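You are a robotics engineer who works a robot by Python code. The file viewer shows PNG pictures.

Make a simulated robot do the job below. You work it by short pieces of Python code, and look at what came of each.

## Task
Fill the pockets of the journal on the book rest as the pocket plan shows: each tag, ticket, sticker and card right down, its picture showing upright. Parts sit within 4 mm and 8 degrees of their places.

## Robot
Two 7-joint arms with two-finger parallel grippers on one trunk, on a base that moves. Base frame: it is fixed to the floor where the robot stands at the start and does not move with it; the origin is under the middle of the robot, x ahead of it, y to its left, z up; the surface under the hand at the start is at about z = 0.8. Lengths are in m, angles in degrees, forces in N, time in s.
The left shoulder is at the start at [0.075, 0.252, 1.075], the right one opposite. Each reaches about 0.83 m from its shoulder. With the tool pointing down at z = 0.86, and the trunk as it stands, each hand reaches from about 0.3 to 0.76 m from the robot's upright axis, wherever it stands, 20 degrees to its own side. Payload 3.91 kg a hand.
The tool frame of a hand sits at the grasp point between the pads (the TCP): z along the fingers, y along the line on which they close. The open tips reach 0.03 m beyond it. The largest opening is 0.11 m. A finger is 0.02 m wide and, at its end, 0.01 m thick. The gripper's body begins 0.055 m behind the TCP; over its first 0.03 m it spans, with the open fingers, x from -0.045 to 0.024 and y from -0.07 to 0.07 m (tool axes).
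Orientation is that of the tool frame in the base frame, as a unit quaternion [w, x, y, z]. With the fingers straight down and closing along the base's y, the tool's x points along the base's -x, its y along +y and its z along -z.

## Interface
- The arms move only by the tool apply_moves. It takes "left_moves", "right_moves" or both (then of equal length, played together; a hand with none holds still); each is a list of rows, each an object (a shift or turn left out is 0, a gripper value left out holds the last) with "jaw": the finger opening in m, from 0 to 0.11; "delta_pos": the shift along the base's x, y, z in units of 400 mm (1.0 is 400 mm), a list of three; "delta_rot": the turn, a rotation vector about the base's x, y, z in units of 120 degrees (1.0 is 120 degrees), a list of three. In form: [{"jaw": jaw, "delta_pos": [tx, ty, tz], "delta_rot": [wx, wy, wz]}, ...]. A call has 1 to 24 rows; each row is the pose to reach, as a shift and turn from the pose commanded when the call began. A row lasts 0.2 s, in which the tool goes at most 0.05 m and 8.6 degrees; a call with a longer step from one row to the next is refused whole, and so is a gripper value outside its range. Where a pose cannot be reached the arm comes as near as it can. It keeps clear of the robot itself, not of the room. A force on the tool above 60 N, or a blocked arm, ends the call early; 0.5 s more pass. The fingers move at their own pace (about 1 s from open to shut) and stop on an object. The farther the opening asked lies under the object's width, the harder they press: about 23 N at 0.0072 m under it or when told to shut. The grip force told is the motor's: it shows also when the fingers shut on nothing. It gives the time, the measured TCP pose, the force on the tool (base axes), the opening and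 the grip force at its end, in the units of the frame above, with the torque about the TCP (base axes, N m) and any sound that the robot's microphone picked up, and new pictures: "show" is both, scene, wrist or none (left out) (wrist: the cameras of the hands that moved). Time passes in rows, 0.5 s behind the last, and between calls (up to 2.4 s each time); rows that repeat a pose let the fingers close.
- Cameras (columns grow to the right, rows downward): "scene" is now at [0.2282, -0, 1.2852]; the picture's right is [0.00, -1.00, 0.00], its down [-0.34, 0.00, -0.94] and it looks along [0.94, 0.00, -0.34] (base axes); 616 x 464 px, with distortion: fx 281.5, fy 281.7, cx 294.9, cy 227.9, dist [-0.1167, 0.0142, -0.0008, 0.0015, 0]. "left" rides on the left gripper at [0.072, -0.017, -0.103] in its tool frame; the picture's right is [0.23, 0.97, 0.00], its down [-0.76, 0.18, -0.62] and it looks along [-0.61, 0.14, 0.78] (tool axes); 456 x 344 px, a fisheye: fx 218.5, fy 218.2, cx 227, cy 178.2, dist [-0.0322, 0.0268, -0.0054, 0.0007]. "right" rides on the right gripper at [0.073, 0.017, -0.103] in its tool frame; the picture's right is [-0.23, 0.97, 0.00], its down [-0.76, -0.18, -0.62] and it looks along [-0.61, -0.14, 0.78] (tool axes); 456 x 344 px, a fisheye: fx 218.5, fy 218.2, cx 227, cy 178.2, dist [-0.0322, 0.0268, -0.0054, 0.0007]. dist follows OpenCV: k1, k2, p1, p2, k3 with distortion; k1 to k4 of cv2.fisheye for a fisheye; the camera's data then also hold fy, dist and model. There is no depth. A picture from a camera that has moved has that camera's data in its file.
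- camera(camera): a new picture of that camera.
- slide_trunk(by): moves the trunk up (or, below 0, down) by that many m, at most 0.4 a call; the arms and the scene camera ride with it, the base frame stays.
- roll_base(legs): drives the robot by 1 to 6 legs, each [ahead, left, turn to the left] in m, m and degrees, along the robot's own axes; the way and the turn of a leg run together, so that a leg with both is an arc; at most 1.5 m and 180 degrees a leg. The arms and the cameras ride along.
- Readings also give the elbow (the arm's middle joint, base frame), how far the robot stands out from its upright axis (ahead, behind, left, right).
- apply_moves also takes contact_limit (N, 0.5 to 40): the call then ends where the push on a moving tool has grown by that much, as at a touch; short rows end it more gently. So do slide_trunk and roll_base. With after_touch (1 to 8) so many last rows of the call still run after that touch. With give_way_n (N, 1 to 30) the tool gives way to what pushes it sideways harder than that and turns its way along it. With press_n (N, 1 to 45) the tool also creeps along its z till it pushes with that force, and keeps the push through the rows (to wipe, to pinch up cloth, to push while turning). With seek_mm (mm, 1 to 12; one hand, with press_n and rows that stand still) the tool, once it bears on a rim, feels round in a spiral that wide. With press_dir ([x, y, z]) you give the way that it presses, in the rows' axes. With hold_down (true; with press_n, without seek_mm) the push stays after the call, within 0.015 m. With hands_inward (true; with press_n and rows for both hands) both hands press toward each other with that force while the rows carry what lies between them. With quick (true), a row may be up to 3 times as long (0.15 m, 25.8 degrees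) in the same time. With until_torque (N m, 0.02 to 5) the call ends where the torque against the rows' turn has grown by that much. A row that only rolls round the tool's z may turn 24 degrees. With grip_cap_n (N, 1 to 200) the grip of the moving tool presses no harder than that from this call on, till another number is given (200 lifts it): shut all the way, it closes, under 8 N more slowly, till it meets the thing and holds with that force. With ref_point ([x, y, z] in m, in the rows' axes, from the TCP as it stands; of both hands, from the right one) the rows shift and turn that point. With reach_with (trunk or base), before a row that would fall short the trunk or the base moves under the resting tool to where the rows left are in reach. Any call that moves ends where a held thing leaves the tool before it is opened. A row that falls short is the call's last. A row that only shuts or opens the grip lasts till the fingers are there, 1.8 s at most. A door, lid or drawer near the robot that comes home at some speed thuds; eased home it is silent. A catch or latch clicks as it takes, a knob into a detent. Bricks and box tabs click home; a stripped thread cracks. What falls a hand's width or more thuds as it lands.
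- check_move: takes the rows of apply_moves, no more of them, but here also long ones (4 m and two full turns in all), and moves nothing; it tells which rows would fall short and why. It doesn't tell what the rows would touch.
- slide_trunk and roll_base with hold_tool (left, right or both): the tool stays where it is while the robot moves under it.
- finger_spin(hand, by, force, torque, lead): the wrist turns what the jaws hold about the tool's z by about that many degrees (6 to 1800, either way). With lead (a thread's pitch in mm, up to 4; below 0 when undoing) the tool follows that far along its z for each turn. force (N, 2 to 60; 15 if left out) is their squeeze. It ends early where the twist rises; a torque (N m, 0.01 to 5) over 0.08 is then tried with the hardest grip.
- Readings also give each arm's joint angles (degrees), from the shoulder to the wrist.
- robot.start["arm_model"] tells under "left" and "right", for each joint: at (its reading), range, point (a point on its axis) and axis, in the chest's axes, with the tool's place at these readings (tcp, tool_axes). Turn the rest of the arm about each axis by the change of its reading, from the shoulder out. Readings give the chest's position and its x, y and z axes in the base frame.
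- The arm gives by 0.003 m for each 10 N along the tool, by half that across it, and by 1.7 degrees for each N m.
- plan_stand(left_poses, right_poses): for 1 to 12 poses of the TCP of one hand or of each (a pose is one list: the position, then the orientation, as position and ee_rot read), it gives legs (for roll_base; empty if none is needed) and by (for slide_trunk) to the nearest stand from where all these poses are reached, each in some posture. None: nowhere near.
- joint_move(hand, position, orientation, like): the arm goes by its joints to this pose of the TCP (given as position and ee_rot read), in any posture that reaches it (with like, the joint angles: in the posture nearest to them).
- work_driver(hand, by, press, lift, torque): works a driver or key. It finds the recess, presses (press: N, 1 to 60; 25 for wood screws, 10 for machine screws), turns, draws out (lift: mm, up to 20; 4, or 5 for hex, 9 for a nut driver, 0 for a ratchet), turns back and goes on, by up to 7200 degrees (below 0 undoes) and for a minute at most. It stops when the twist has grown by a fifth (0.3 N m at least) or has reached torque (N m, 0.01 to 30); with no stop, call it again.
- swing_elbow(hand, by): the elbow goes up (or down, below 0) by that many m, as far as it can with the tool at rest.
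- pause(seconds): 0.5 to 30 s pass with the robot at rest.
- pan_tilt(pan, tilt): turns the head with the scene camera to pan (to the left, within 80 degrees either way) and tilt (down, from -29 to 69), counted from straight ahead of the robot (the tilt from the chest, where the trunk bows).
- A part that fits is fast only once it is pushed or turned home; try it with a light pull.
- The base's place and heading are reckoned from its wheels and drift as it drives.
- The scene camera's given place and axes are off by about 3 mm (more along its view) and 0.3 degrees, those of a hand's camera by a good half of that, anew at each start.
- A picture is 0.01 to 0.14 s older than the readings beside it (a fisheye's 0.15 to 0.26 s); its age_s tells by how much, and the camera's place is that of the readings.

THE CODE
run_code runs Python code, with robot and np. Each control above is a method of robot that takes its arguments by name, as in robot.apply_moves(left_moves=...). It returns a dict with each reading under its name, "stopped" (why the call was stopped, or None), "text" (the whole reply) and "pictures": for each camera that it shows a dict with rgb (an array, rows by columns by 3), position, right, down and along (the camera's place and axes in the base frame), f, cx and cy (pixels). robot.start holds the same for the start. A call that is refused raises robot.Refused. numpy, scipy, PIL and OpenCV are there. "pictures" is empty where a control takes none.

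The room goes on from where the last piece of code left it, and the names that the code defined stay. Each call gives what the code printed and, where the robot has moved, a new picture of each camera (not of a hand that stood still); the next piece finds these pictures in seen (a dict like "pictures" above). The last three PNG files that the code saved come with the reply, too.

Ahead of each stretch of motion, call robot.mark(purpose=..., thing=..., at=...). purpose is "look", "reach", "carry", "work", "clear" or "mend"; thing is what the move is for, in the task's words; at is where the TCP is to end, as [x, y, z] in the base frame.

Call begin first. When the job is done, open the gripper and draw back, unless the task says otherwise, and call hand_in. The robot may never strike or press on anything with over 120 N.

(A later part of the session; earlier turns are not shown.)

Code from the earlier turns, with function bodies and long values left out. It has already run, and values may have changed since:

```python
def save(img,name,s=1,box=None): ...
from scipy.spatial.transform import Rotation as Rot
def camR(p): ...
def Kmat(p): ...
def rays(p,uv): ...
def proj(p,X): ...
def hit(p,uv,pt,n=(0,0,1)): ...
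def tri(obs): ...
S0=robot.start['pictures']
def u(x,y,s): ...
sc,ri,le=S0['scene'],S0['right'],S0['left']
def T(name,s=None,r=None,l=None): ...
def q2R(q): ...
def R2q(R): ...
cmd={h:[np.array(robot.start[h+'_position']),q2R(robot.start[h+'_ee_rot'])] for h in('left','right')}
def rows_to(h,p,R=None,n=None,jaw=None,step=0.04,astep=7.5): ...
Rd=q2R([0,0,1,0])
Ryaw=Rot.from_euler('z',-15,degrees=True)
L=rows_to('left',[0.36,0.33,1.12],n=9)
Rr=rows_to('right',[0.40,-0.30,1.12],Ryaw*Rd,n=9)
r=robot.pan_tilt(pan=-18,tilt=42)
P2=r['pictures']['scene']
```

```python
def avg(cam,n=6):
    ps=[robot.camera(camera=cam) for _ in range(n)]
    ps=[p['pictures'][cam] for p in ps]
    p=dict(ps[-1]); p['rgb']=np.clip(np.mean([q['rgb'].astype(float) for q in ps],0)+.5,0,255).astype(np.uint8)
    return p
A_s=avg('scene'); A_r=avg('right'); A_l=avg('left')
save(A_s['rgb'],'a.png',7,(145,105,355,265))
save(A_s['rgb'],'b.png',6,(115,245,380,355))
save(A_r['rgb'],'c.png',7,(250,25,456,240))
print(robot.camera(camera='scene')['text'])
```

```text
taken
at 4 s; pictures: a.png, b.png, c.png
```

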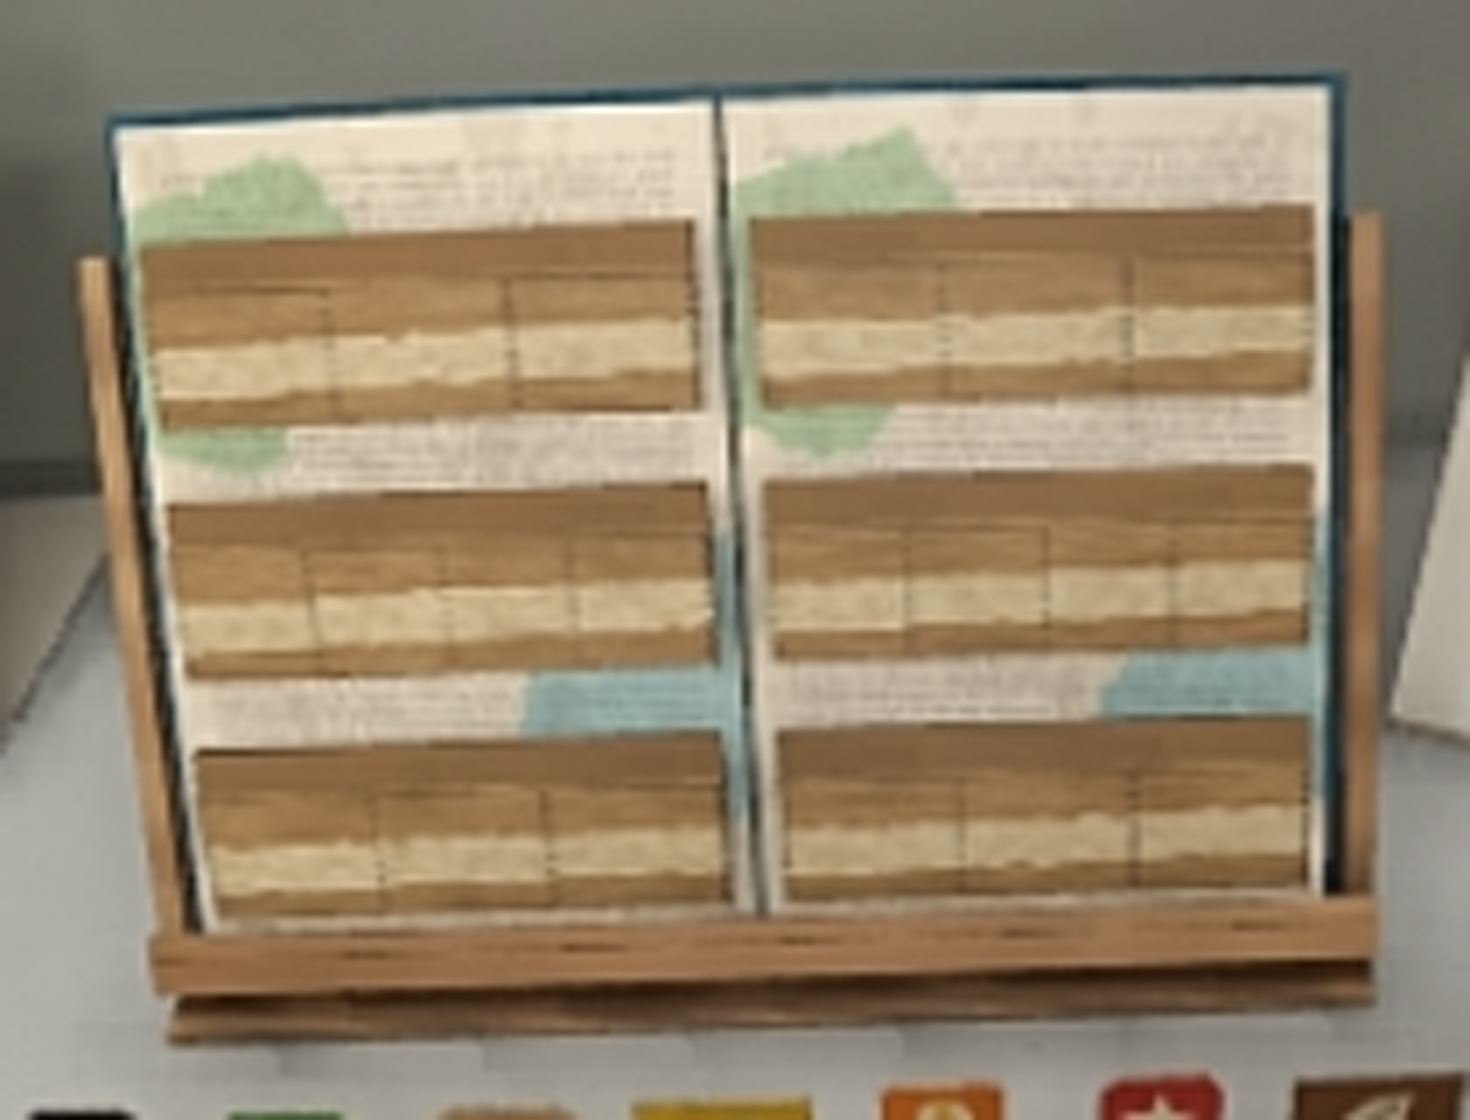

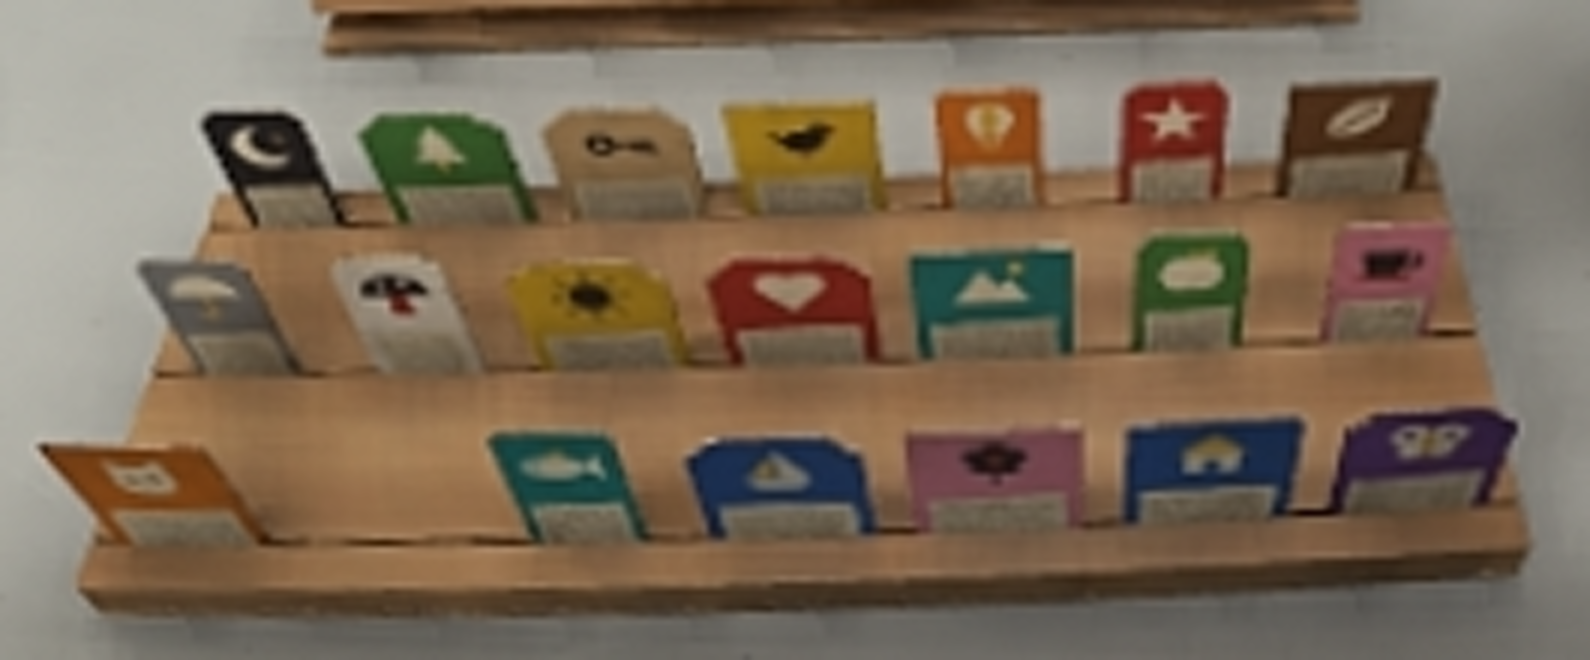

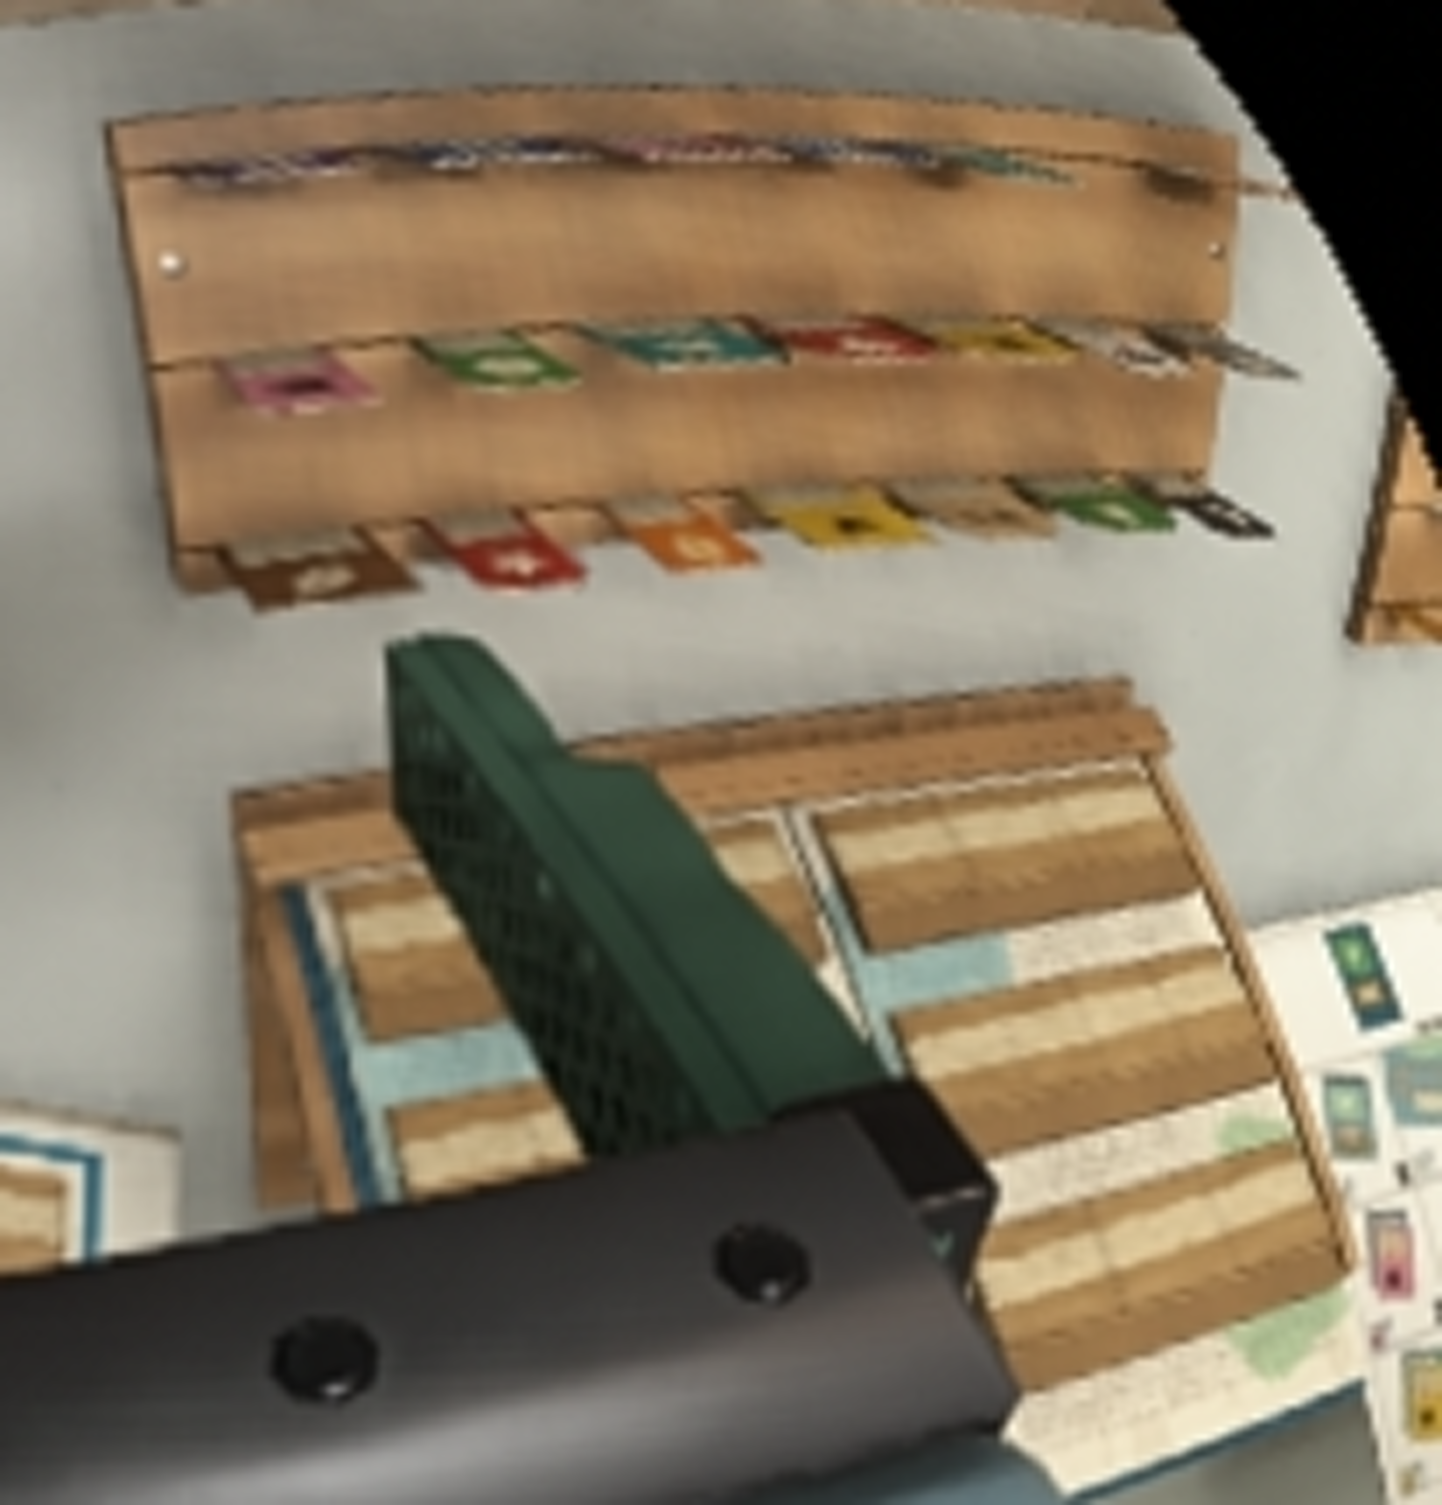

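```python
def uu(x,y,s,o): return u(x,y,s)+np.array(o)
sa=lambda x,y:(A_s,uu(x,y,7,(145,105)))
rc=lambda x,y:(A_r,uu(x,y,7,(250,25)))
pts={}
for name,o in {'L3TR':[sa(724,730),rc(866,954)],'L3TL':[sa(197,750),rc(1200,888)],'L3BR':[sa(733,900),rc(812,815)],'L3BL':[sa(218,918),rc(1143,768)],
 'L2BR':[sa(716,662),rc(892,1015)],'L2BL':[sa(188,678),rc(1225,945)],'L2TL':[sa(168,505),rc(1275,1083)],'L1BL':[sa(163,430),rc(1298,1140)],'L1TL':[sa(141,245),rc(1342,1278)],
 'R3TR':[sa(1310,715),rc(368,1042)],'R3BR':[sa(1306,885),rc(328,893)],'R2BR':[sa(1307,643),rc(388,1108)],
 'blueBot':[sa(520,735),rc(1005,933)],'blueTop':[sa(528,672),rc(1015,982)]}.items():
    X,e=tri(o); pts[name]=X; print(name,X,e)
yaw=np.radians(-15.5)
def uvw(X,yaw=yaw):
    X=np.asarray(X); a=np.array([np.cos(yaw),np.sin(yaw),0]); l=np.array([-np.sin(yaw),np.cos(yaw),0])
    return np.stack([X@a,X@l,X[...,2]],-1)
for k,v in pts.items(): print(k,uvw(v))
save(A_l['rgb'],'c.png',8,(0,50,150,260))
save(S0['right']['rgb'],'b.png',7,(210,50,410,220))
```

```text
L3TR [ 0.6982 -0.0783  0.874 ] [array([0.5, 1.1]), array([0.6, 0.9])]
L3TL [0.7408 0.0817 0.8745] [array([0.4, 1. ]), array([0.5, 0.7])]
L3BR [ 0.6733 -0.071   0.8268] [array([0.5, 1. ]), array([0.6, 0.8])]
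L3BL [0.7174 0.0887 0.8268] [array([0.3, 0.6]), array([0.3, 0.4])]
L2BR [ 0.7092 -0.0796  0.8926] [array([0.4, 0.9]), array([0.5, 0.7])]
L2BL [0.7519 0.0793 0.8945] [array([0.3, 0.8]), array([0.4, 0.6])]
L2TL [0.7806 0.0737 0.9392] [array([0.2, 0.7]), array([0.3, 0.5])]
L1BL [0.7874 0.0695 0.961 ] [array([0.2, 0.6]), array([0.2, 0.4])]
L1TL [0.8121 0.0638 1.0076] [array([0.4, 1.3]), array([0.5, 1. ])]
R3TR [ 0.6465 -0.2521  0.8761] [array([0.6, 1.1]), array([0.8, 1. ])]
R3BR [ 0.6247 -0.2455  0.8267] [array([0.5, 0.7]), array([0.6, 0.6])]
R2BR [ 0.6567 -0.2538  0.8957] [array([0.7, 1.2]), array([0.9, 1.1])]
blueBot [ 0.7185 -0.017   0.8725] [array([0.4, 1. ]), array([0.5, 0.8])]
blueTop [ 0.7255 -0.0236  0.8895] [array([0.6, 1.2]), array([0.7, 1. ])]
L3TR [0.6937 0.1112 0.874 ]
L3TL [0.692  0.2767 0.8745]
L3BR [0.6678 0.1115 0.8268]
L3BL [0.6676 0.2772 0.8268]
L2BR [0.7046 0.1128 0.8926]
L2BL [0.7034 0.2773 0.8945]
L2TL [0.7325 0.2797 0.9392]
L1BL [0.7401 0.2774 0.961 ]
L1TL [0.7656 0.2785 1.0076]
R3TR [ 0.6904 -0.0702  0.8761]
R3BR [ 0.6676 -0.0696  0.8267]
R2BR [ 0.7006 -0.0691  0.8957]
blueBot [0.6969 0.1756 0.8725]
blueTop [0.7054 0.1712 0.8895]
at 4 s; pictures: c.png, b.png
```

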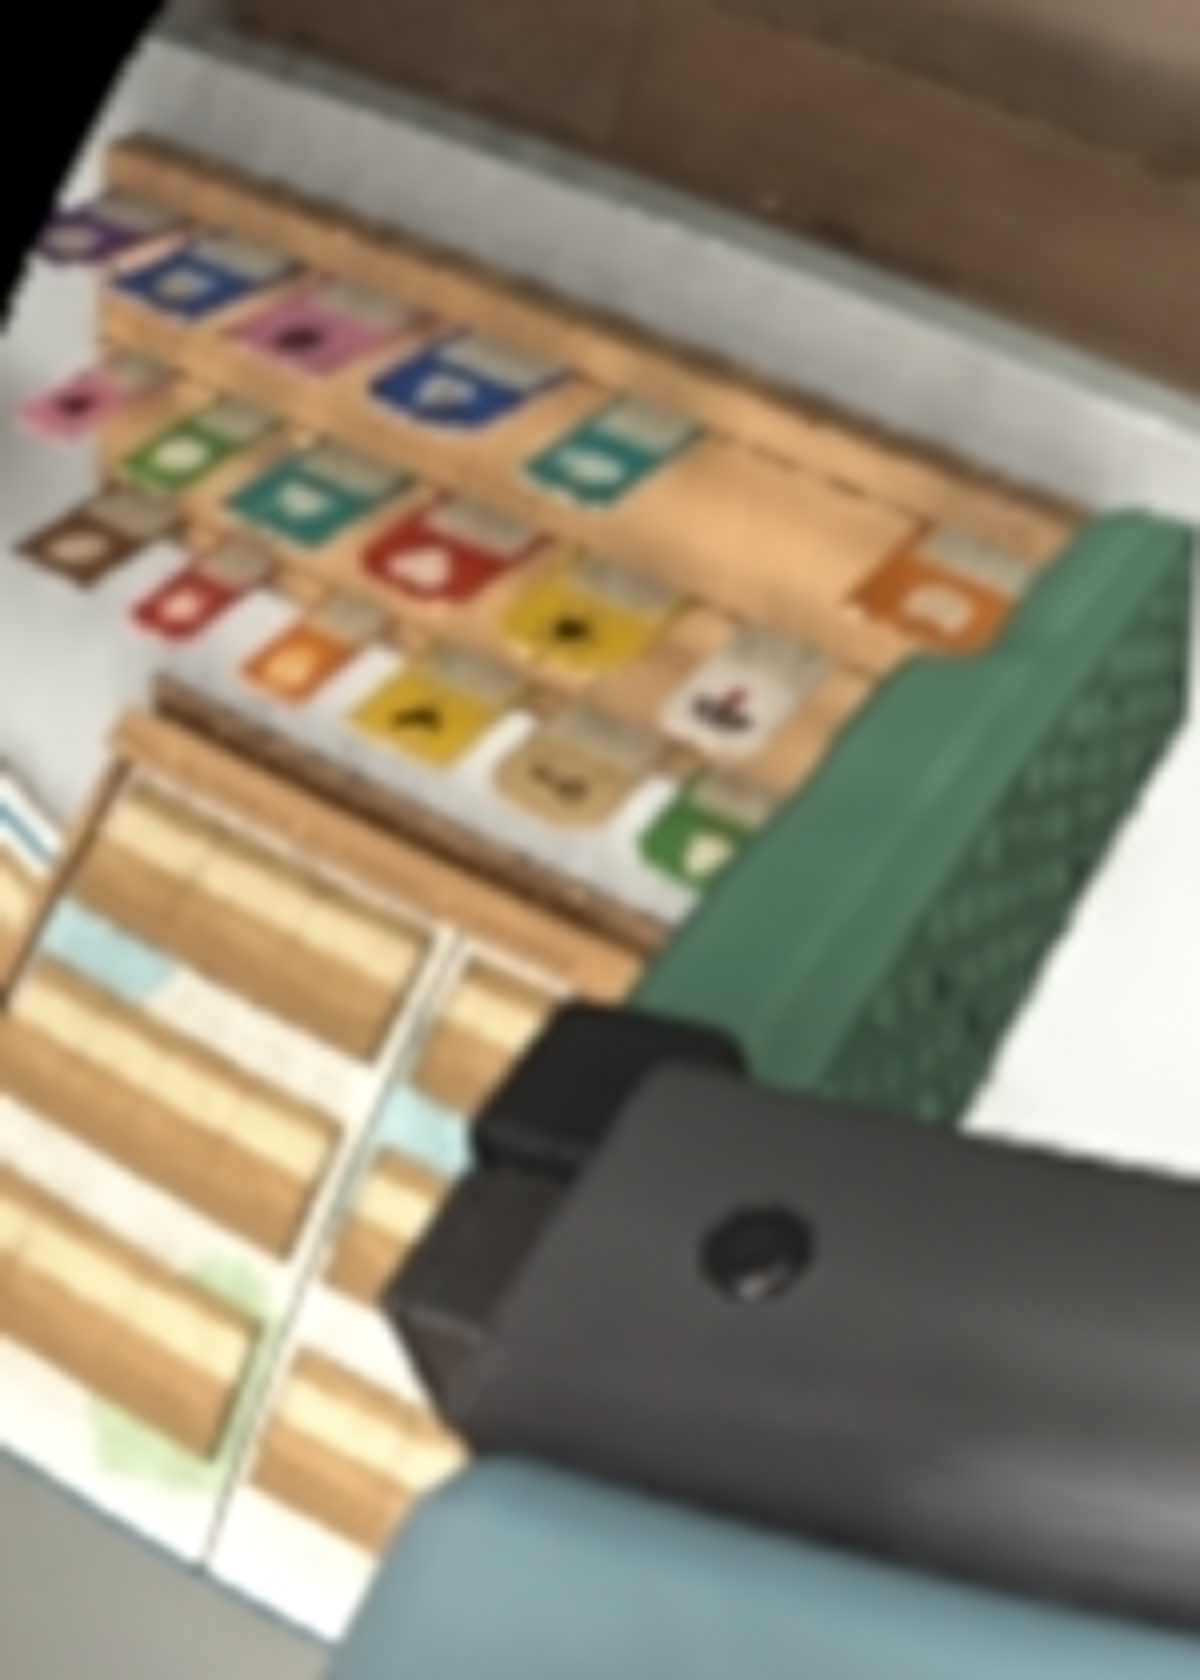

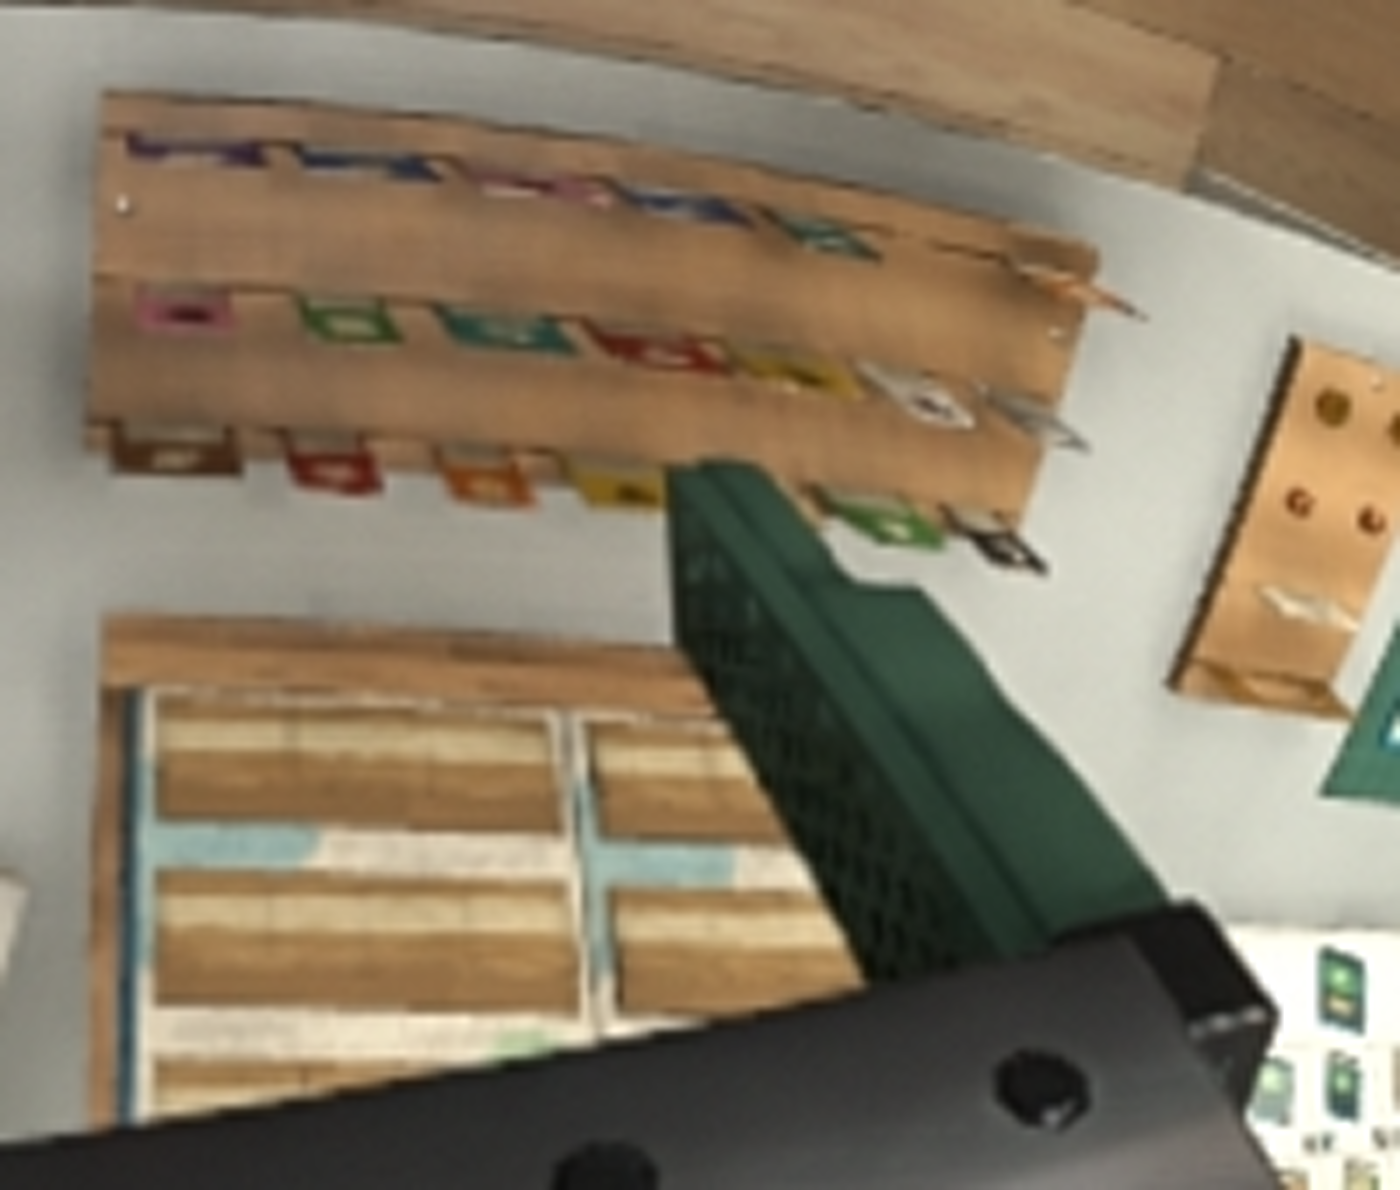

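```python
sb=lambda x,y:(A_s,uu(x,y,6,(115,245)))
lc=lambda x,y:(A_l,uu(x,y,8,(0,50)))
r0=lambda x,y:(S0['right'],uu(x,y,7,(210,50)))
for name,o in {'rackFR':[sb(1529,548),rc(108,124),lc(112,150),r0(103,93)],'rackFL':[sb(80,585),rc(1238,133),r0(1097,246)],
 'leafTR':[sb(1438,80),rc(255,610),lc(15,548),r0(112,473)],'leafTL':[sb(1291,86),rc(418,590),lc(88,587),r0(243,476)],
 'birdTR':[sb(874,102),rc(812,546),lc(350,717)],'birdTL':[sb(724,106),rc(935,542),lc(446,770)],
 'mountTR':[sb(1075,250),lc(225,503),r0(463,345)],'mountTL':[sb(909,256),rc(785,361),lc(320,550),r0(577,354)],
 'catTL':[sb(38,446),r0(1143,317)],'flowerTL':[sb(906,434),lc(330,378)],'flowerTR':[sb(1084,428),lc(232,330)],
 'leafBR':[sb(1412,190),rc(222,547),r0(112,425)],'leafBL':[sb(1277,196),rc(366,527),r0(236,430)],
 }.items():
    X,e=tri(o); print(name,uvw(X),e)
for p in [(0,903),(400,912),(800,900),(1225,872),(1540,820),(1310,1010)]:
    X=hit(A_s,u(*p,2.5),0.8)[0]; print('edge',X,uvw(X))
for p in [(140,1065),(1000,1140)]:
    X=hit(A_s,u(*p,2.5),0.0)[0]; print('leg foot',X,uvw(X))
def W(uu_,v,z,yaw=yaw):
    return np.array([uu_*np.cos(yaw)-v*np.sin(yaw),uu_*np.sin(yaw)+v*np.cos(yaw),z])
def Rz(d): return Rot.from_euler('z',d,degrees=True)
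for nm,dy in(('cam right',90),('cam left',-90),('cam near',0)):
    q=R2q(Rz(-15.5+dy)*Rd)
    ps=[list(W(*p))+q for p in [(0.44,-0.07,0.88),(0.44,0.26,0.88),(0.55,-0.07,0.88),(0.55,0.26,0.88),(0.69,-0.04,0.93),(0.69,0.25,0.93),(0.76,-0.04,1.08),(0.76,0.25,1.08)]]
    print(nm,'right',robot.plan_stand(right_poses=ps)['text'])
    print(nm,'left',robot.plan_stand(left_poses=ps)['text'])
```

```text
rackFR [ 0.4244 -0.1029  0.8161] [array([ 1.8, -0. ]), array([ 0.9, -0.8]), array([0.5, 0.6]), array([-0.2,  0.1])]
rackFL [0.4271 0.3045 0.8066] [array([1.7, 0.8]), array([-0.2, -0.1]), array([1.1, 0.6])]
leafTR [ 0.5458 -0.0941  0.8722] [array([2.5, 0.7]), array([ 0.9, -0.7]), array([0.4, 1.5]), array([ 0.1, -0.3])]
leafTL [ 0.545  -0.0503  0.8732] [array([3.1, 0.6]), array([ 1.2, -1.3]), array([0.6, 1.6]), array([ 0., -0.])]
birdTR [0.5472 0.0738 0.8691] [array([3.2, 0.9]), array([ 1.5, -0.7]), array([0.7, 1.3])]
birdTL [0.5464 0.1174 0.8719] [array([3.6, 0.2]), array([ 1.6, -1.1]), array([1. , 1.3])]
mountTR [0.4902 0.0195 0.8719] [array([1.5, 0.3]), array([0.2, 1.3]), array([ 0.4, -0.9])]
mountTL [0.4926 0.0613 0.8687] [array([3.8, 0.2]), array([ 0.9, -1.2]), array([0.9, 1.2]), array([0.8, 0.2])]
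catTL [0.4436 0.3014 0.8536] [array([2. , 1.2]), array([1.1, 0.7])]
flowerTL [0.4316 0.066  0.8764] [array([0.1, 1.1]), array([-0.2,  0.7])]
flowerTR [0.432  0.0219 0.8742] [array([0.2, 1.6]), array([-0.3,  1. ])]
leafBR [ 0.5515 -0.0923  0.8132] [array([0.8, 0.3]), array([-0.3,  0.3]), array([0.8, 0.1])]
leafBL [ 0.5519 -0.0474  0.8122] [array([0.5, 0.5]), array([0.1, 0.2]), array([0.3, 0.2])]
edge [0.5167 0.4292 0.8   ] [0.3832 0.5517 0.8   ]
edge [0.4442 0.1297 0.8   ] [0.3934 0.2437 0.8   ]
edge [ 0.3778 -0.1208  0.8   ] [ 0.3963 -0.0155  0.8   ]
edge [ 0.2926 -0.4023  0.8   ] [ 0.3895 -0.3095  0.8   ]
edge [ 0.2148 -0.6883  0.8   ] [ 0.3909 -0.6058  0.8   ]
edge [ 0.1983 -0.3888  0.8   ] [ 0.295  -0.3216  0.8   ]
leg foot [0.6841 0.8581 0.    ] [0.4299 1.0097 0.    ]
leg foot [ 0.2193 -0.433   0.    ] [ 0.3271 -0.3586  0.    ]
cam right right legs: [[0.225, 0.3, 0.0]]
by: 0.1
cam right left legs: [[0.075, -0.15, 0.0], [0.0, 0.0, -30.0]]
by: 0.1
cam left right legs: [[0.225, 0.3, 0.0]]
by: 0.1
cam left left legs: [[0.075, -0.15, 0.0], [0.0, 0.0, -30.0]]
by: 0.1
cam near right legs: [[0.225, 0.3, 0.0]]
by: 0.1
cam near left legs: [[0.075, -0.15, 0.0], [0.0, 0.0, -30.0]]
by: 0.1
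at 4 s; pictures: scene
```

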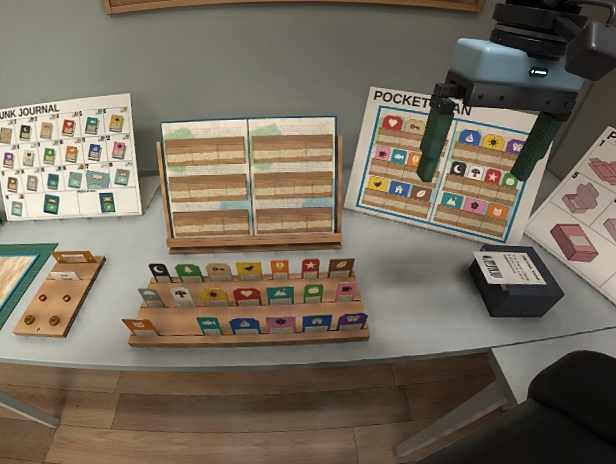

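```python
AM=robot.start['arm_model']
def fk(h,q,full=False):
    m=AM[h]; Rm=np.eye(3); t=np.zeros(3); P=[]
    for i in range(7):
        a=np.array(m['axis'][i]); a/=np.linalg.norm(a); p=np.array(m['point'][i])
        P.append(Rm@p+t)
        Ri=Rot.from_rotvec(a*np.radians(q[i]-m['at'][i])).as_matrix()
        t=Rm@(p-Ri@p)+t; Rm=Rm@Ri
    tcp=Rm@np.array(m['tcp'])+t; Rt=Rm@np.array(m['tool_axes']).T
    return (tcp,Rt,P) if full else (tcp,Rt)
C=np.array(r['chest axes']).T; cp=np.array(r['chest position'])
p_,R_=fk('right',r['right_joint angles']); print(C@p_+cp,r['right_position']); print(C@R_, q2R(r['right_ee_rot']).as_matrix())
from scipy.optimize import least_squares
def ik(h,p,R,q0,C,cp,w=0.0005):
    rg=np.array(AM[h]['range']); pt=C.T@(np.array(p)-cp); Rt=C.T@R.as_matrix()
    q0=np.clip(q0,rg[:,0]+.6,rg[:,1]-.6)
    def f(q):
        a,b=fk(h,q); return np.r_[(a-pt)*10,Rot.from_matrix(b@Rt.T).as_rotvec(),w*np.radians(q-q0)*10]
    s=least_squares(f,q0,bounds=(rg[:,0]+.5,rg[:,1]-.5)); e=f(s.x)
    return s.x,np.linalg.norm(e[:3])/10,np.degrees(np.linalg.norm(e[3:6]))
def toolR(tilt=0,side=90,yw=-15.5):
    # tilt>0: hand leans back towards the page
    l=np.array([-np.sin(np.radians(yw)),np.cos(np.radians(yw)),0])
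    return Rot.from_rotvec(l*np.radians(tilt))*Rz(yw+side)*Rd
tests=[(0.432,-0.07,0.89,0),(0.432,0.28,0.89,0),(0.55,-0.07,0.89,0),(0.55,0.28,0.89,0),(0.69,-0.04,0.95,0),(0.69,0.25,0.95,0),(0.745,-0.04,1.01,12),(0.745,0.25,1.01,12),(0.78,-0.04,1.08,12),(0.78,0.25,1.08,12)]
def stand(ub,vb,hd,dz,side):
    B=Rz(hd).as_matrix(); Cb=B@C; cpb=W(ub,vb,0)+B@cp+np.array([0,0,dz])
    q=np.array(r['right_joint angles']); print('stand',ub,vb,hd,dz,side)
    for t in tests:
        qq,e1,e2=ik('right',W(*t[:3]),toolR(t[3],side),q,Cb,cpb)
        P=fk('right',qq,True)[2]
        print('  ',t,np.round(qq),round(e1,3),round(e2,1),'elbow',uvw(Cb@P[3]+cpb).round(2))
for side in(90,-90):
    stand(0.15,0.30,-15.5,0.1,side)
```

```text
[ 0.401  -0.3008  1.1198] [0.4012, -0.3015, 1.1185]
[[-0.966   0.2584 -0.0001]
 [ 0.2583  0.966  -0.    ]
 [ 0.0001 -0.     -1.    ]] [[-0.9657  0.2598  0.    ]
 [ 0.2598  0.9657  0.    ]
 [ 0.      0.     -1.    ]]
stand 0.15 0.3 -15.5 0.1 90
   (0.432, -0.07, 0.89, 0) [  -5.  146.  -20.  143. -134.   14. -171.] 0.003 2.2 elbow [ 0.41 -0.14  1.38]
   (0.432, 0.28, 0.89, 0) [ -65.  146.   73.  138. -112.   58. -162.] 0.025 22.5 elbow [ 0.51 -0.11  1.13]
   (0.55, -0.07, 0.89, 0) [ -10.  146.   -8.  130. -128.   15. -171.] 0.005 12.2 elbow [ 0.43 -0.14  1.36]
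   (0.55, 0.28, 0.89, 0) [ -65.  146.   77.  124. -111.   59. -171.] 0.022 21.6 elbow [ 0.52 -0.11  1.13]
   (0.69, -0.04, 0.95, 0) [ -11.  146.    6.  117. -121.   18. -171.] 0.01 28.6 elbow [ 0.44 -0.13  1.36]
   (0.69, 0.25, 0.95, 0) [ -59.  146.   81.  111. -111.   61. -171.] 0.021 30.1 elbow [ 0.52 -0.11  1.17]
   (0.745, -0.04, 1.01, 12) [  -8.  146.   10.  112. -116.   20. -171.] 0.017 48.8 elbow [ 0.43 -0.13  1.37]
   (0.745, 0.25, 1.01, 12) [ -54.  146.   84.  103. -101.   59. -171.] 0.03 44.8 elbow [ 0.52 -0.11  1.19]
   (0.78, -0.04, 1.08, 12) [  -3.  146.   13.  109. -114.   21. -171.] 0.02 57.1 elbow [ 0.41 -0.13  1.39]
   (0.78, 0.25, 1.08, 12) [ -49.  146.   86.   99.  -98.   58. -171.] 0.036 51.5 elbow [ 0.51 -0.11  1.22]
stand 0.15 0.3 -15.5 0.1 -90
   (0.432, -0.07, 0.89, 0) [  17.  106.  -17.  143. -107.   59.  -32.] 0.0 0.4 elbow [ 0.27 -0.27  1.25]
   (0.432, 0.28, 0.89, 0) [ -65.  146.   73.  138. -112.   58.   18.] 0.025 22.6 elbow [ 0.51 -0.11  1.13]
   (0.55, -0.07, 0.89, 0) [-20. 116.  24. 123. -92.  56. -40.] 0.0 0.0 elbow [ 0.36 -0.25  1.25]
   (0.55, 0.28, 0.89, 0) [ -65.  146.   78.  122. -106.   59.    1.] 0.023 20.9 elbow [ 0.52 -0.11  1.13]
   (0.69, -0.04, 0.95, 0) [-20. 145.  21.  95. -54.  50. -62.] 0.0 0.0 elbow [ 0.46 -0.13  1.33]
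   (0.69, 0.25, 0.95, 0) [-65. 146.  90. 103. -98.  66. -20.] 0.022 21.6 elbow [ 0.52 -0.11  1.14]
   (0.745, -0.04, 1.01, 12) [-34. 146.  45.  67. -54.  83. -71.] 0.0 0.0 elbow [ 0.5  -0.12  1.28]
   (0.745, 0.25, 1.01, 12) [-58. 146.  90.  93. -83.  64. -29.] 0.033 32.8 elbow [ 0.52 -0.11  1.18]
   (0.78, -0.04, 1.08, 12) [-50. 146.  90.  52. -83. 108. -70.] 0.002 1.8 elbow [ 0.51 -0.11  1.22]
   (0.78, 0.25, 1.08, 12) [-51. 146.  90.  89. -78.  62. -32.] 0.04 38.8 elbow [ 0.52 -0.11  1.21]
at 4 s; pictures: none, as the robot has not moved
```

```python
import time
rng=np.random.default_rng(0)
def rodr(a,t):
    K=np.array([[0,-a[2],a[1]],[a[2],0,-a[0]],[-a[1],a[0],0]]); return np.eye(3)+np.sin(t)*K+(1-np.cos(t))*K@K
MD={h:dict(ax=np.array([np.array(a)/np.linalg.norm(a) for a in AM[h]['axis']]),pt=np.array(AM[h]['point']),at=np.array(AM[h]['at']),rg=np.array(AM[h]['range']),tcp=np.array(AM[h]['tcp']),ta=Rot.from_matrix(np.array(AM[h]['tool_axes']).T).as_matrix()) for h in AM if h in('left','right')}
def fkj(h,q):
    m=MD[h]; Rm=np.eye(3); t=np.zeros(3); P=np.zeros((7,3)); A=np.zeros((7,3))
    for i in range(7):
        p=m['pt'][i]; P[i]=Rm@p+t; A[i]=Rm@m['ax'][i]
        Ri=rodr(m['ax'][i],np.radians(q[i]-m['at'][i])); t=Rm@(p-Ri@p)+t; Rm=Rm@Ri
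    tcp=Rm@m['tcp']+t
    J=np.r_[np.cross(A,tcp-P).T,A.T]
    return tcp,Rm@m['ta'],J,P
def ik2(h,pt,Rt,q0,it=120,k=0.3):
    rg=MD[h]['rg']; mid=rg.mean(1); half=(rg[:,1]-rg[:,0])/2; q=np.array(q0,float)
    for i in range(it):
        p,Rm,J,P=fkj(h,q); e=np.r_[pt-p,0.3*Rot.from_matrix(Rt@Rm.T).as_rotvec()]; J=J.copy(); J[3:]*=0.3
        Jp=J.T@np.linalg.inv(J@J.T+1e-4*np.eye(6))
        g=-((q-mid)/half)**7*(k if i<it-15 else 0)
        dq=Jp@e+(np.eye(7)-Jp@J)@g
        n=np.abs(dq).max(); dq*=min(1,0.25/(n+1e-9))
        q=np.clip(q+np.degrees(dq),rg[:,0],rg[:,1])
    p,Rm,J,P=fkj(h,q)
    return q,np.linalg.norm(pt-p)+0.3*Rot.from_matrix(Rt@Rm.T).magnitude(),np.min(np.minimum(q-rg[:,0],rg[:,1]-q)),P
def stand2(ub,vb,hd,dz,side,q0,h='right',tests=tests,pr=True):
    B=Rz(hd).as_matrix(); Cb=B@C; cpb=W(ub,vb,0)+B@cp+np.array([0,0,dz]); ms=[]
    if pr: print('stand',ub,vb,hd,dz,side)
    for t in tests:
        q,e,m,P=ik2(h,Cb.T@(W(*t[:3])-cpb),Cb.T@toolR(t[3],side).as_matrix(),q0,it=60)
        ms.append(m if e<1e-3 else -e*1000)
        if pr: print('  ',t,np.round(q),round(e,3),round(m),'elbow',uvw(Cb@P[3]+cpb).round(2))
    return ms
t0=time.time()
for side in(90,-90):
  for q0 in([90,70,-60,100,-90,90,0],[90,70,60,100,-90,90,0],[120,60,80,100,-120,110,-60],[60,90,30,90,-90,90,-60]):
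    print(side,q0,np.round(stand2(0.15,0.25,-15.5,0.1,side,q0,pr=False)))
print(time.time()-t0)
```

```text
90 [90, 70, -60, 100, -90, 90, 0] [ -40. -140.   18.   -5.   28.   12.   20.   20.   13.  -12.]
90 [90, 70, 60, 100, -90, 90, 0] [ -38. -274.   18.   -5.   26.   12.   19. -367.  -76. -419.]
90 [120, 60, 80, 100, -120, 110, -60] [ -38. -140.   18.   -4.   20.   13.   16.   15.   11.  -13.]
90 [60, 90, 30, 90, -90, 90, -60] [ -38. -274.   18. -201.   11. -280.    1. -367.  -76. -419.]
-90 [90, 70, -60, 100, -90, 90, 0] [-40.  22.  18.  32.  29.  32.  20.  20.  13. -15.]
-90 [90, 70, 60, 100, -90, 90, 0] [-39.  22.  18.  32.  27.  30.  19.  19.  13. -12.]
-90 [120, 60, 80, 100, -120, 110, -60] [ -48. -903.   18. -951.   25.   27.   19.   18.   13.  -12.]
-90 [60, 90, 30, 90, -90, 90, -60] [ -39.   22.   18.   32.   28. -280.    1. -367.  -75. -419.]
2.757561206817627
at 4 s; pictures: none, as the robot has not moved
```

```python
tests=[(0.432,-0.07,0.895,0),(0.432,0.28,0.895,0),(0.55,-0.07,0.895,0),(0.55,0.28,0.895,0),(0.69,-0.04,0.95,0),(0.69,0.25,0.95,0),(0.745,-0.04,1.01,12),(0.745,0.25,1.01,12),(0.78,-0.04,1.08,12),(0.78,0.25,1.08,12)]
res=[]
for side in(90,-90):
 for ub in(0.12,0.16,0.20):
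  for vb in(0.2,0.3,0.4):
   for hd in(-15.5,-35,0):
    for dz in(0.0,0.1,0.17):
      m=stand2(ub,vb,hd,dz,side,[60,80,-20,100,-90,90,0],tests=tests,pr=False)
      res.append((min(m),side,ub,vb,hd,dz,np.round(m)))
for side in(90,-90):
  for x in sorted([x for x in res if x[1]==side],key=lambda x:-x[0])[:10]: print(x)
```

```text
(np.float64(0.6472696685039239), 90, 0.16, 0.4, -15.5, 0.17, array([16.,  1., 34.,  7., 30., 21., 21., 26., 15., 20.]))
(np.float64(0.19221466888609484), 90, 0.12, 0.4, 0, 0.17, array([17.,  0., 33.,  8., 34., 20., 18., 25., 13., 20.]))
(np.float64(-14.093092512097419), 90, 0.12, 0.4, -15.5, 0.17, array([ 21.,   2.,  36.,  11.,  30.,  27.,  19.,  23., -14.,  14.]))
(np.float64(-16.133793416328356), 90, 0.12, 0.3, -15.5, 0.17, array([ 11., -12.,  31.,   6.,  30.,  22.,  21.,  21.,  14., -16.]))
(np.float64(-20.128958538693556), 90, 0.2, 0.4, -35, 0.17, array([ 21.,   2.,  32.,  11.,  31.,  27.,  19.,  15., -20., -16.]))
(np.float64(-22.055686330889124), 90, 0.2, 0.4, -15.5, 0.17, array([ 11., -22.,  27.,   5.,  29.,  15.,  21.,  28.,  16.,  23.]))
(np.float64(-45.740922195487364), 90, 0.16, 0.4, 0, 0.17, array([ 13., -46.,  27.,   5.,  44.,  15.,  17.,  25.,  12.,  21.]))
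(np.float64(-46.03499476583188), 90, 0.16, 0.2, -15.5, 0.17, array([ -2., -46.,  20.,   1.,  28.,  13.,  25.,  11.,  19., -22.]))
(np.float64(-47.854600733465375), 90, 0.16, 0.3, -15.5, 0.17, array([  5., -48.,  24.,   3.,  29.,  15.,  23.,  25.,  18.,  18.]))
(np.float64(-48.96077444633669), 90, 0.2, 0.4, -35, 0.1, array([ 16., -49.,  28.,   4.,  28.,  26.,  15.,  15., -28.,  -7.]))
(np.float64(5.9730356492551095), -90, 0.16, 0.4, -15.5, 0.17, array([16.,  6., 34., 25., 31., 34., 21., 26., 15., 20.]))
(np.float64(4.81392275688151), -90, 0.16, 0.3, -15.5, 0.17, array([ 5., 18., 24., 35., 32., 34., 23., 25., 18., 18.]))
(np.float64(4.3167306178367255), -90, 0.12, 0.3, 0, 0.17, array([ 4., 11., 22., 28., 31., 33., 21., 26., 15., 20.]))
(np.float64(0.8294773077838045), -90, 0.2, 0.4, -15.5, 0.17, array([11.,  1., 27., 18., 31., 33., 22., 27., 16., 22.]))
(np.float64(0.19507875865340907), -90, 0.12, 0.4, 0, 0.17, array([17.,  0., 33., 19., 35., 32., 19., 25., 13., 20.]))
(np.float64(-2.7837868414145266), -90, 0.16, 0.3, 0, 0.17, array([-3.,  7., 15., 21., 33., 33., 20., 27., 15., 22.]))
(np.float64(-4.723946929731434), -90, 0.16, 0.4, -15.5, 0.1, array([10., -5., 29., 20., 26., 31., 16., 22., 10., 15.]))
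(np.float64(-5.388742248226546), -90, 0.2, 0.3, -15.5, 0.17, array([-5., 13., 17., 29., 31., 34., 24., 28., 19., 22.]))
(np.float64(-12.533185696342056), -90, 0.12, 0.4, -15.5, 0.17, array([ 21.,  12.,  38.,  33.,  32.,  34.,  20.,  23., -13.,  15.]))
(np.float64(-18.43003446683937), -90, 0.2, 0.4, -35, 0.17, array([ 21.,  14.,  35.,  35.,  33.,  30.,  20.,  15., -18., -17.]))
at 4 s; pictures: none, as the robot has not moved
```

```python
robot.mark(purpose="reach",thing="stand in front of the rack and the journal",at=[0.40,-0.30,1.27])
r=robot.slide_trunk(by=0.15)
print(r['text'])
```

```text
clock: 6.9
left_position: [0.3622, 0.3298, 1.268]
left_ee_rot: [-0.001, 0.0, 1.0, -0.001]
left_contact_force: [-0.5, -0.8, 0.0]
left_wrist_torque: [0.01, -0.01, 0.03]
left_width: 0.1099
left_gripper_force: 0.0
left_joint angles: [130.7, 63.6, -81.6, 111.3, 115.1, -115.0, 54.2]
left_elbow: [0.1766, 0.5344, 1.3178]
right_position: [0.403, -0.3009, 1.2679]
right_ee_rot: [-0.001, 0.131, 0.991, 0.0]
right_contact_force: [-0.9, 0.3, 0.3]
right_wrist_torque: [0.02, 0.01, 0.0]
right_width: 0.1099
right_gripper_force: 0.0
right_joint angles: [-8.7, 136.4, 38.1, 104.1, -47.5, 86.0, -127.9]
right_elbow: [0.1449, -0.4703, 1.4624]
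trunk travel left (down, up): [-0.489, 0.026]
robot x, y, heading: [0.0002, 0.003, -0.0]
stands out: [0.455, 0.28, 0.607, 0.55]
chest position: [0.0064, -0.0009, 1.238]
chest axes: [[0.9717, 0.0, -0.2362], [0.0, 1.0, 0.0001], [0.2362, -0.0001, 0.9717]]
head pan, tilt: [-18.1, 42.0]
at 7 s; pictures: scene, right, left
```

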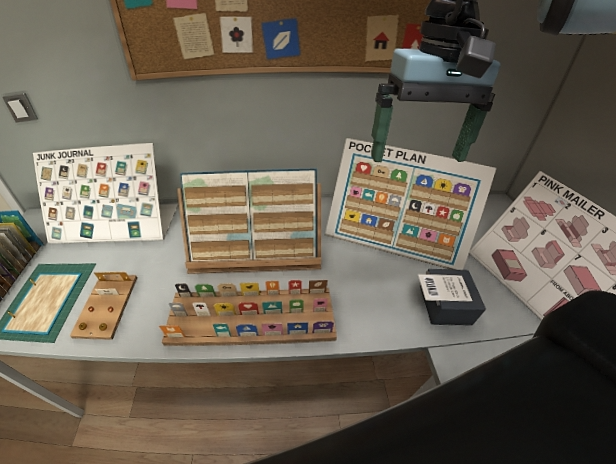

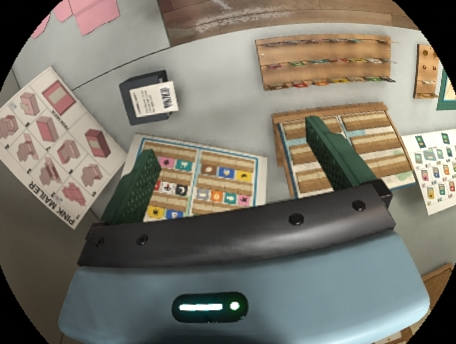

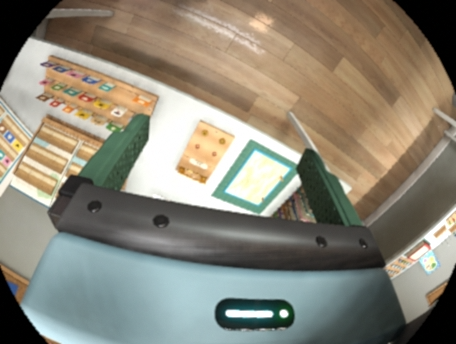

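```python
B_s=avg('scene'); B_r=avg('right'); B_l=avg('left')
save(B_s['rgb'],'a.png',8,(320,132,500,275))
print({k:v for k,v in B_s.items() if k!='rgb'})
C=np.array(r['chest axes']).T; cp=np.array(r['chest position'])
res=[]
for side in(90,-90):
 for ub in(0.18,0.21,0.24):
  for vb in(0.15,0.22,0.3,0.37):
   for hd in(-30,-15.5,0,15):
      m=stand2(ub,vb,hd,0,side,[40,80,-20,100,-90,90,0],tests=tests,pr=False)
      res.append((round(min(m),1),side,ub,vb,hd,np.round(m)))
for side in(90,-90):
  for x in sorted([x for x in res if x[1]==side],key=lambda x:-x[0])[:10]: print(x)
```

```text
{'position': array([ 0.1272, -0.0261,  1.4229]), 'right': array([-0.3102, -0.9507,  0.0001]), 'down': array([-0.6371,  0.2079, -0.7422]), 'along': array([ 0.7056, -0.2303, -0.6702]), 'f': 281.5, 'cx': 294.9, 'cy': 227.9, 'fy': 281.7, 'dist': array([-0.1167,  0.0142, -0.0008,  0.0015,  0.    ]), 'model': 'radial', 'age_s': 0.049}
(np.float64(-4.1), 90, 0.24, 0.37, -30, array([15., -4., 31.,  7., 31., 23., 21., 21., 12., 11.]))
(np.float64(-8.9), 90, 0.18, 0.37, -15.5, array([15., -9., 34.,  7., 29., 22., 20., 24., 12., 15.]))
(np.float64(-32.6), 90, 0.21, 0.37, -30, array([ 20.,   0.,  31.,  10.,  31.,  28.,  17.,  13., -33., -31.]))
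(np.float64(-36.1), 90, 0.21, 0.37, -15.5, array([ 11., -36.,  29.,   4.,  29.,  17.,  21.,  26.,  16.,  20.]))
(np.float64(-39.3), 90, 0.18, 0.3, -15.5, array([  8., -39.,  28.,   4.,  29.,  19.,  22.,  22.,  15.,  -6.]))
(np.float64(-43.6), 90, 0.18, 0.22, -15.5, array([  3., -42.,  25.,   3.,  29.,  18.,  23.,  -3.,  16., -44.]))
(np.float64(-54.5), 90, 0.18, 0.37, 15, array([  8., -54.,  20.,   1.,  29.,   9.,  37.,  20.,  32.,  19.]))
(np.float64(-56.0), 90, 0.18, 0.37, 0, array([  8., -56.,  24.,   2.,  32.,  14.,  18.,  26.,  14.,  22.]))
(np.float64(-63.1), 90, 0.24, 0.37, -15.5, array([  7., -63.,  24.,   2.,  28.,  13.,  22.,  29.,  17.,  24.]))
(np.float64(-65.9), 90, 0.21, 0.37, 0, array([  5., -66.,  20.,   0.,  38.,   9.,  17.,  22.,  13.,  24.]))
(np.float64(11.9), -90, 0.18, 0.37, -15.5, array([15., 12., 34., 32., 31., 34., 21., 24., 13., 16.]))
(np.float64(11.3), -90, 0.24, 0.37, -30, array([15., 12., 33., 33., 32., 34., 21., 21., 12., 11.]))
(np.float64(7.7), -90, 0.21, 0.37, -15.5, array([11.,  8., 29., 26., 30., 34., 22., 26., 16., 20.]))
(np.float64(3.9), -90, 0.24, 0.37, -15.5, array([ 7.,  4., 24., 21., 30., 34., 22., 27., 17., 23.]))
(np.float64(3.2), -90, 0.21, 0.3, -15.5, array([ 3., 17., 23., 34., 31., 34., 23., 25., 18., 18.]))
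(np.float64(1.3), -90, 0.18, 0.37, 0, array([ 8.,  1., 24., 18., 33., 32., 19., 26., 14., 21.]))
(np.float64(-2.2), -90, 0.18, 0.3, 0, array([-2., 10., 17., 26., 30., 33., 20., 27., 16., 21.]))
(np.float64(-5.7), -90, 0.18, 0.3, -15.5, array([ 8., 21., 28., 36., 32., 34., 22., 23., 15., -6.]))
(np.float64(-11.1), -90, 0.24, 0.3, -15.5, array([-11.,  13.,  17.,  29.,  31.,  34.,  24.,  27.,  19.,  22.]))
(np.float64(-23.4), -90, 0.21, 0.37, 0, array([  5., -23.,  20.,  14.,  38.,  32.,  17.,  27.,  13.,  22.]))
at 7 s; pictures: a.png
```

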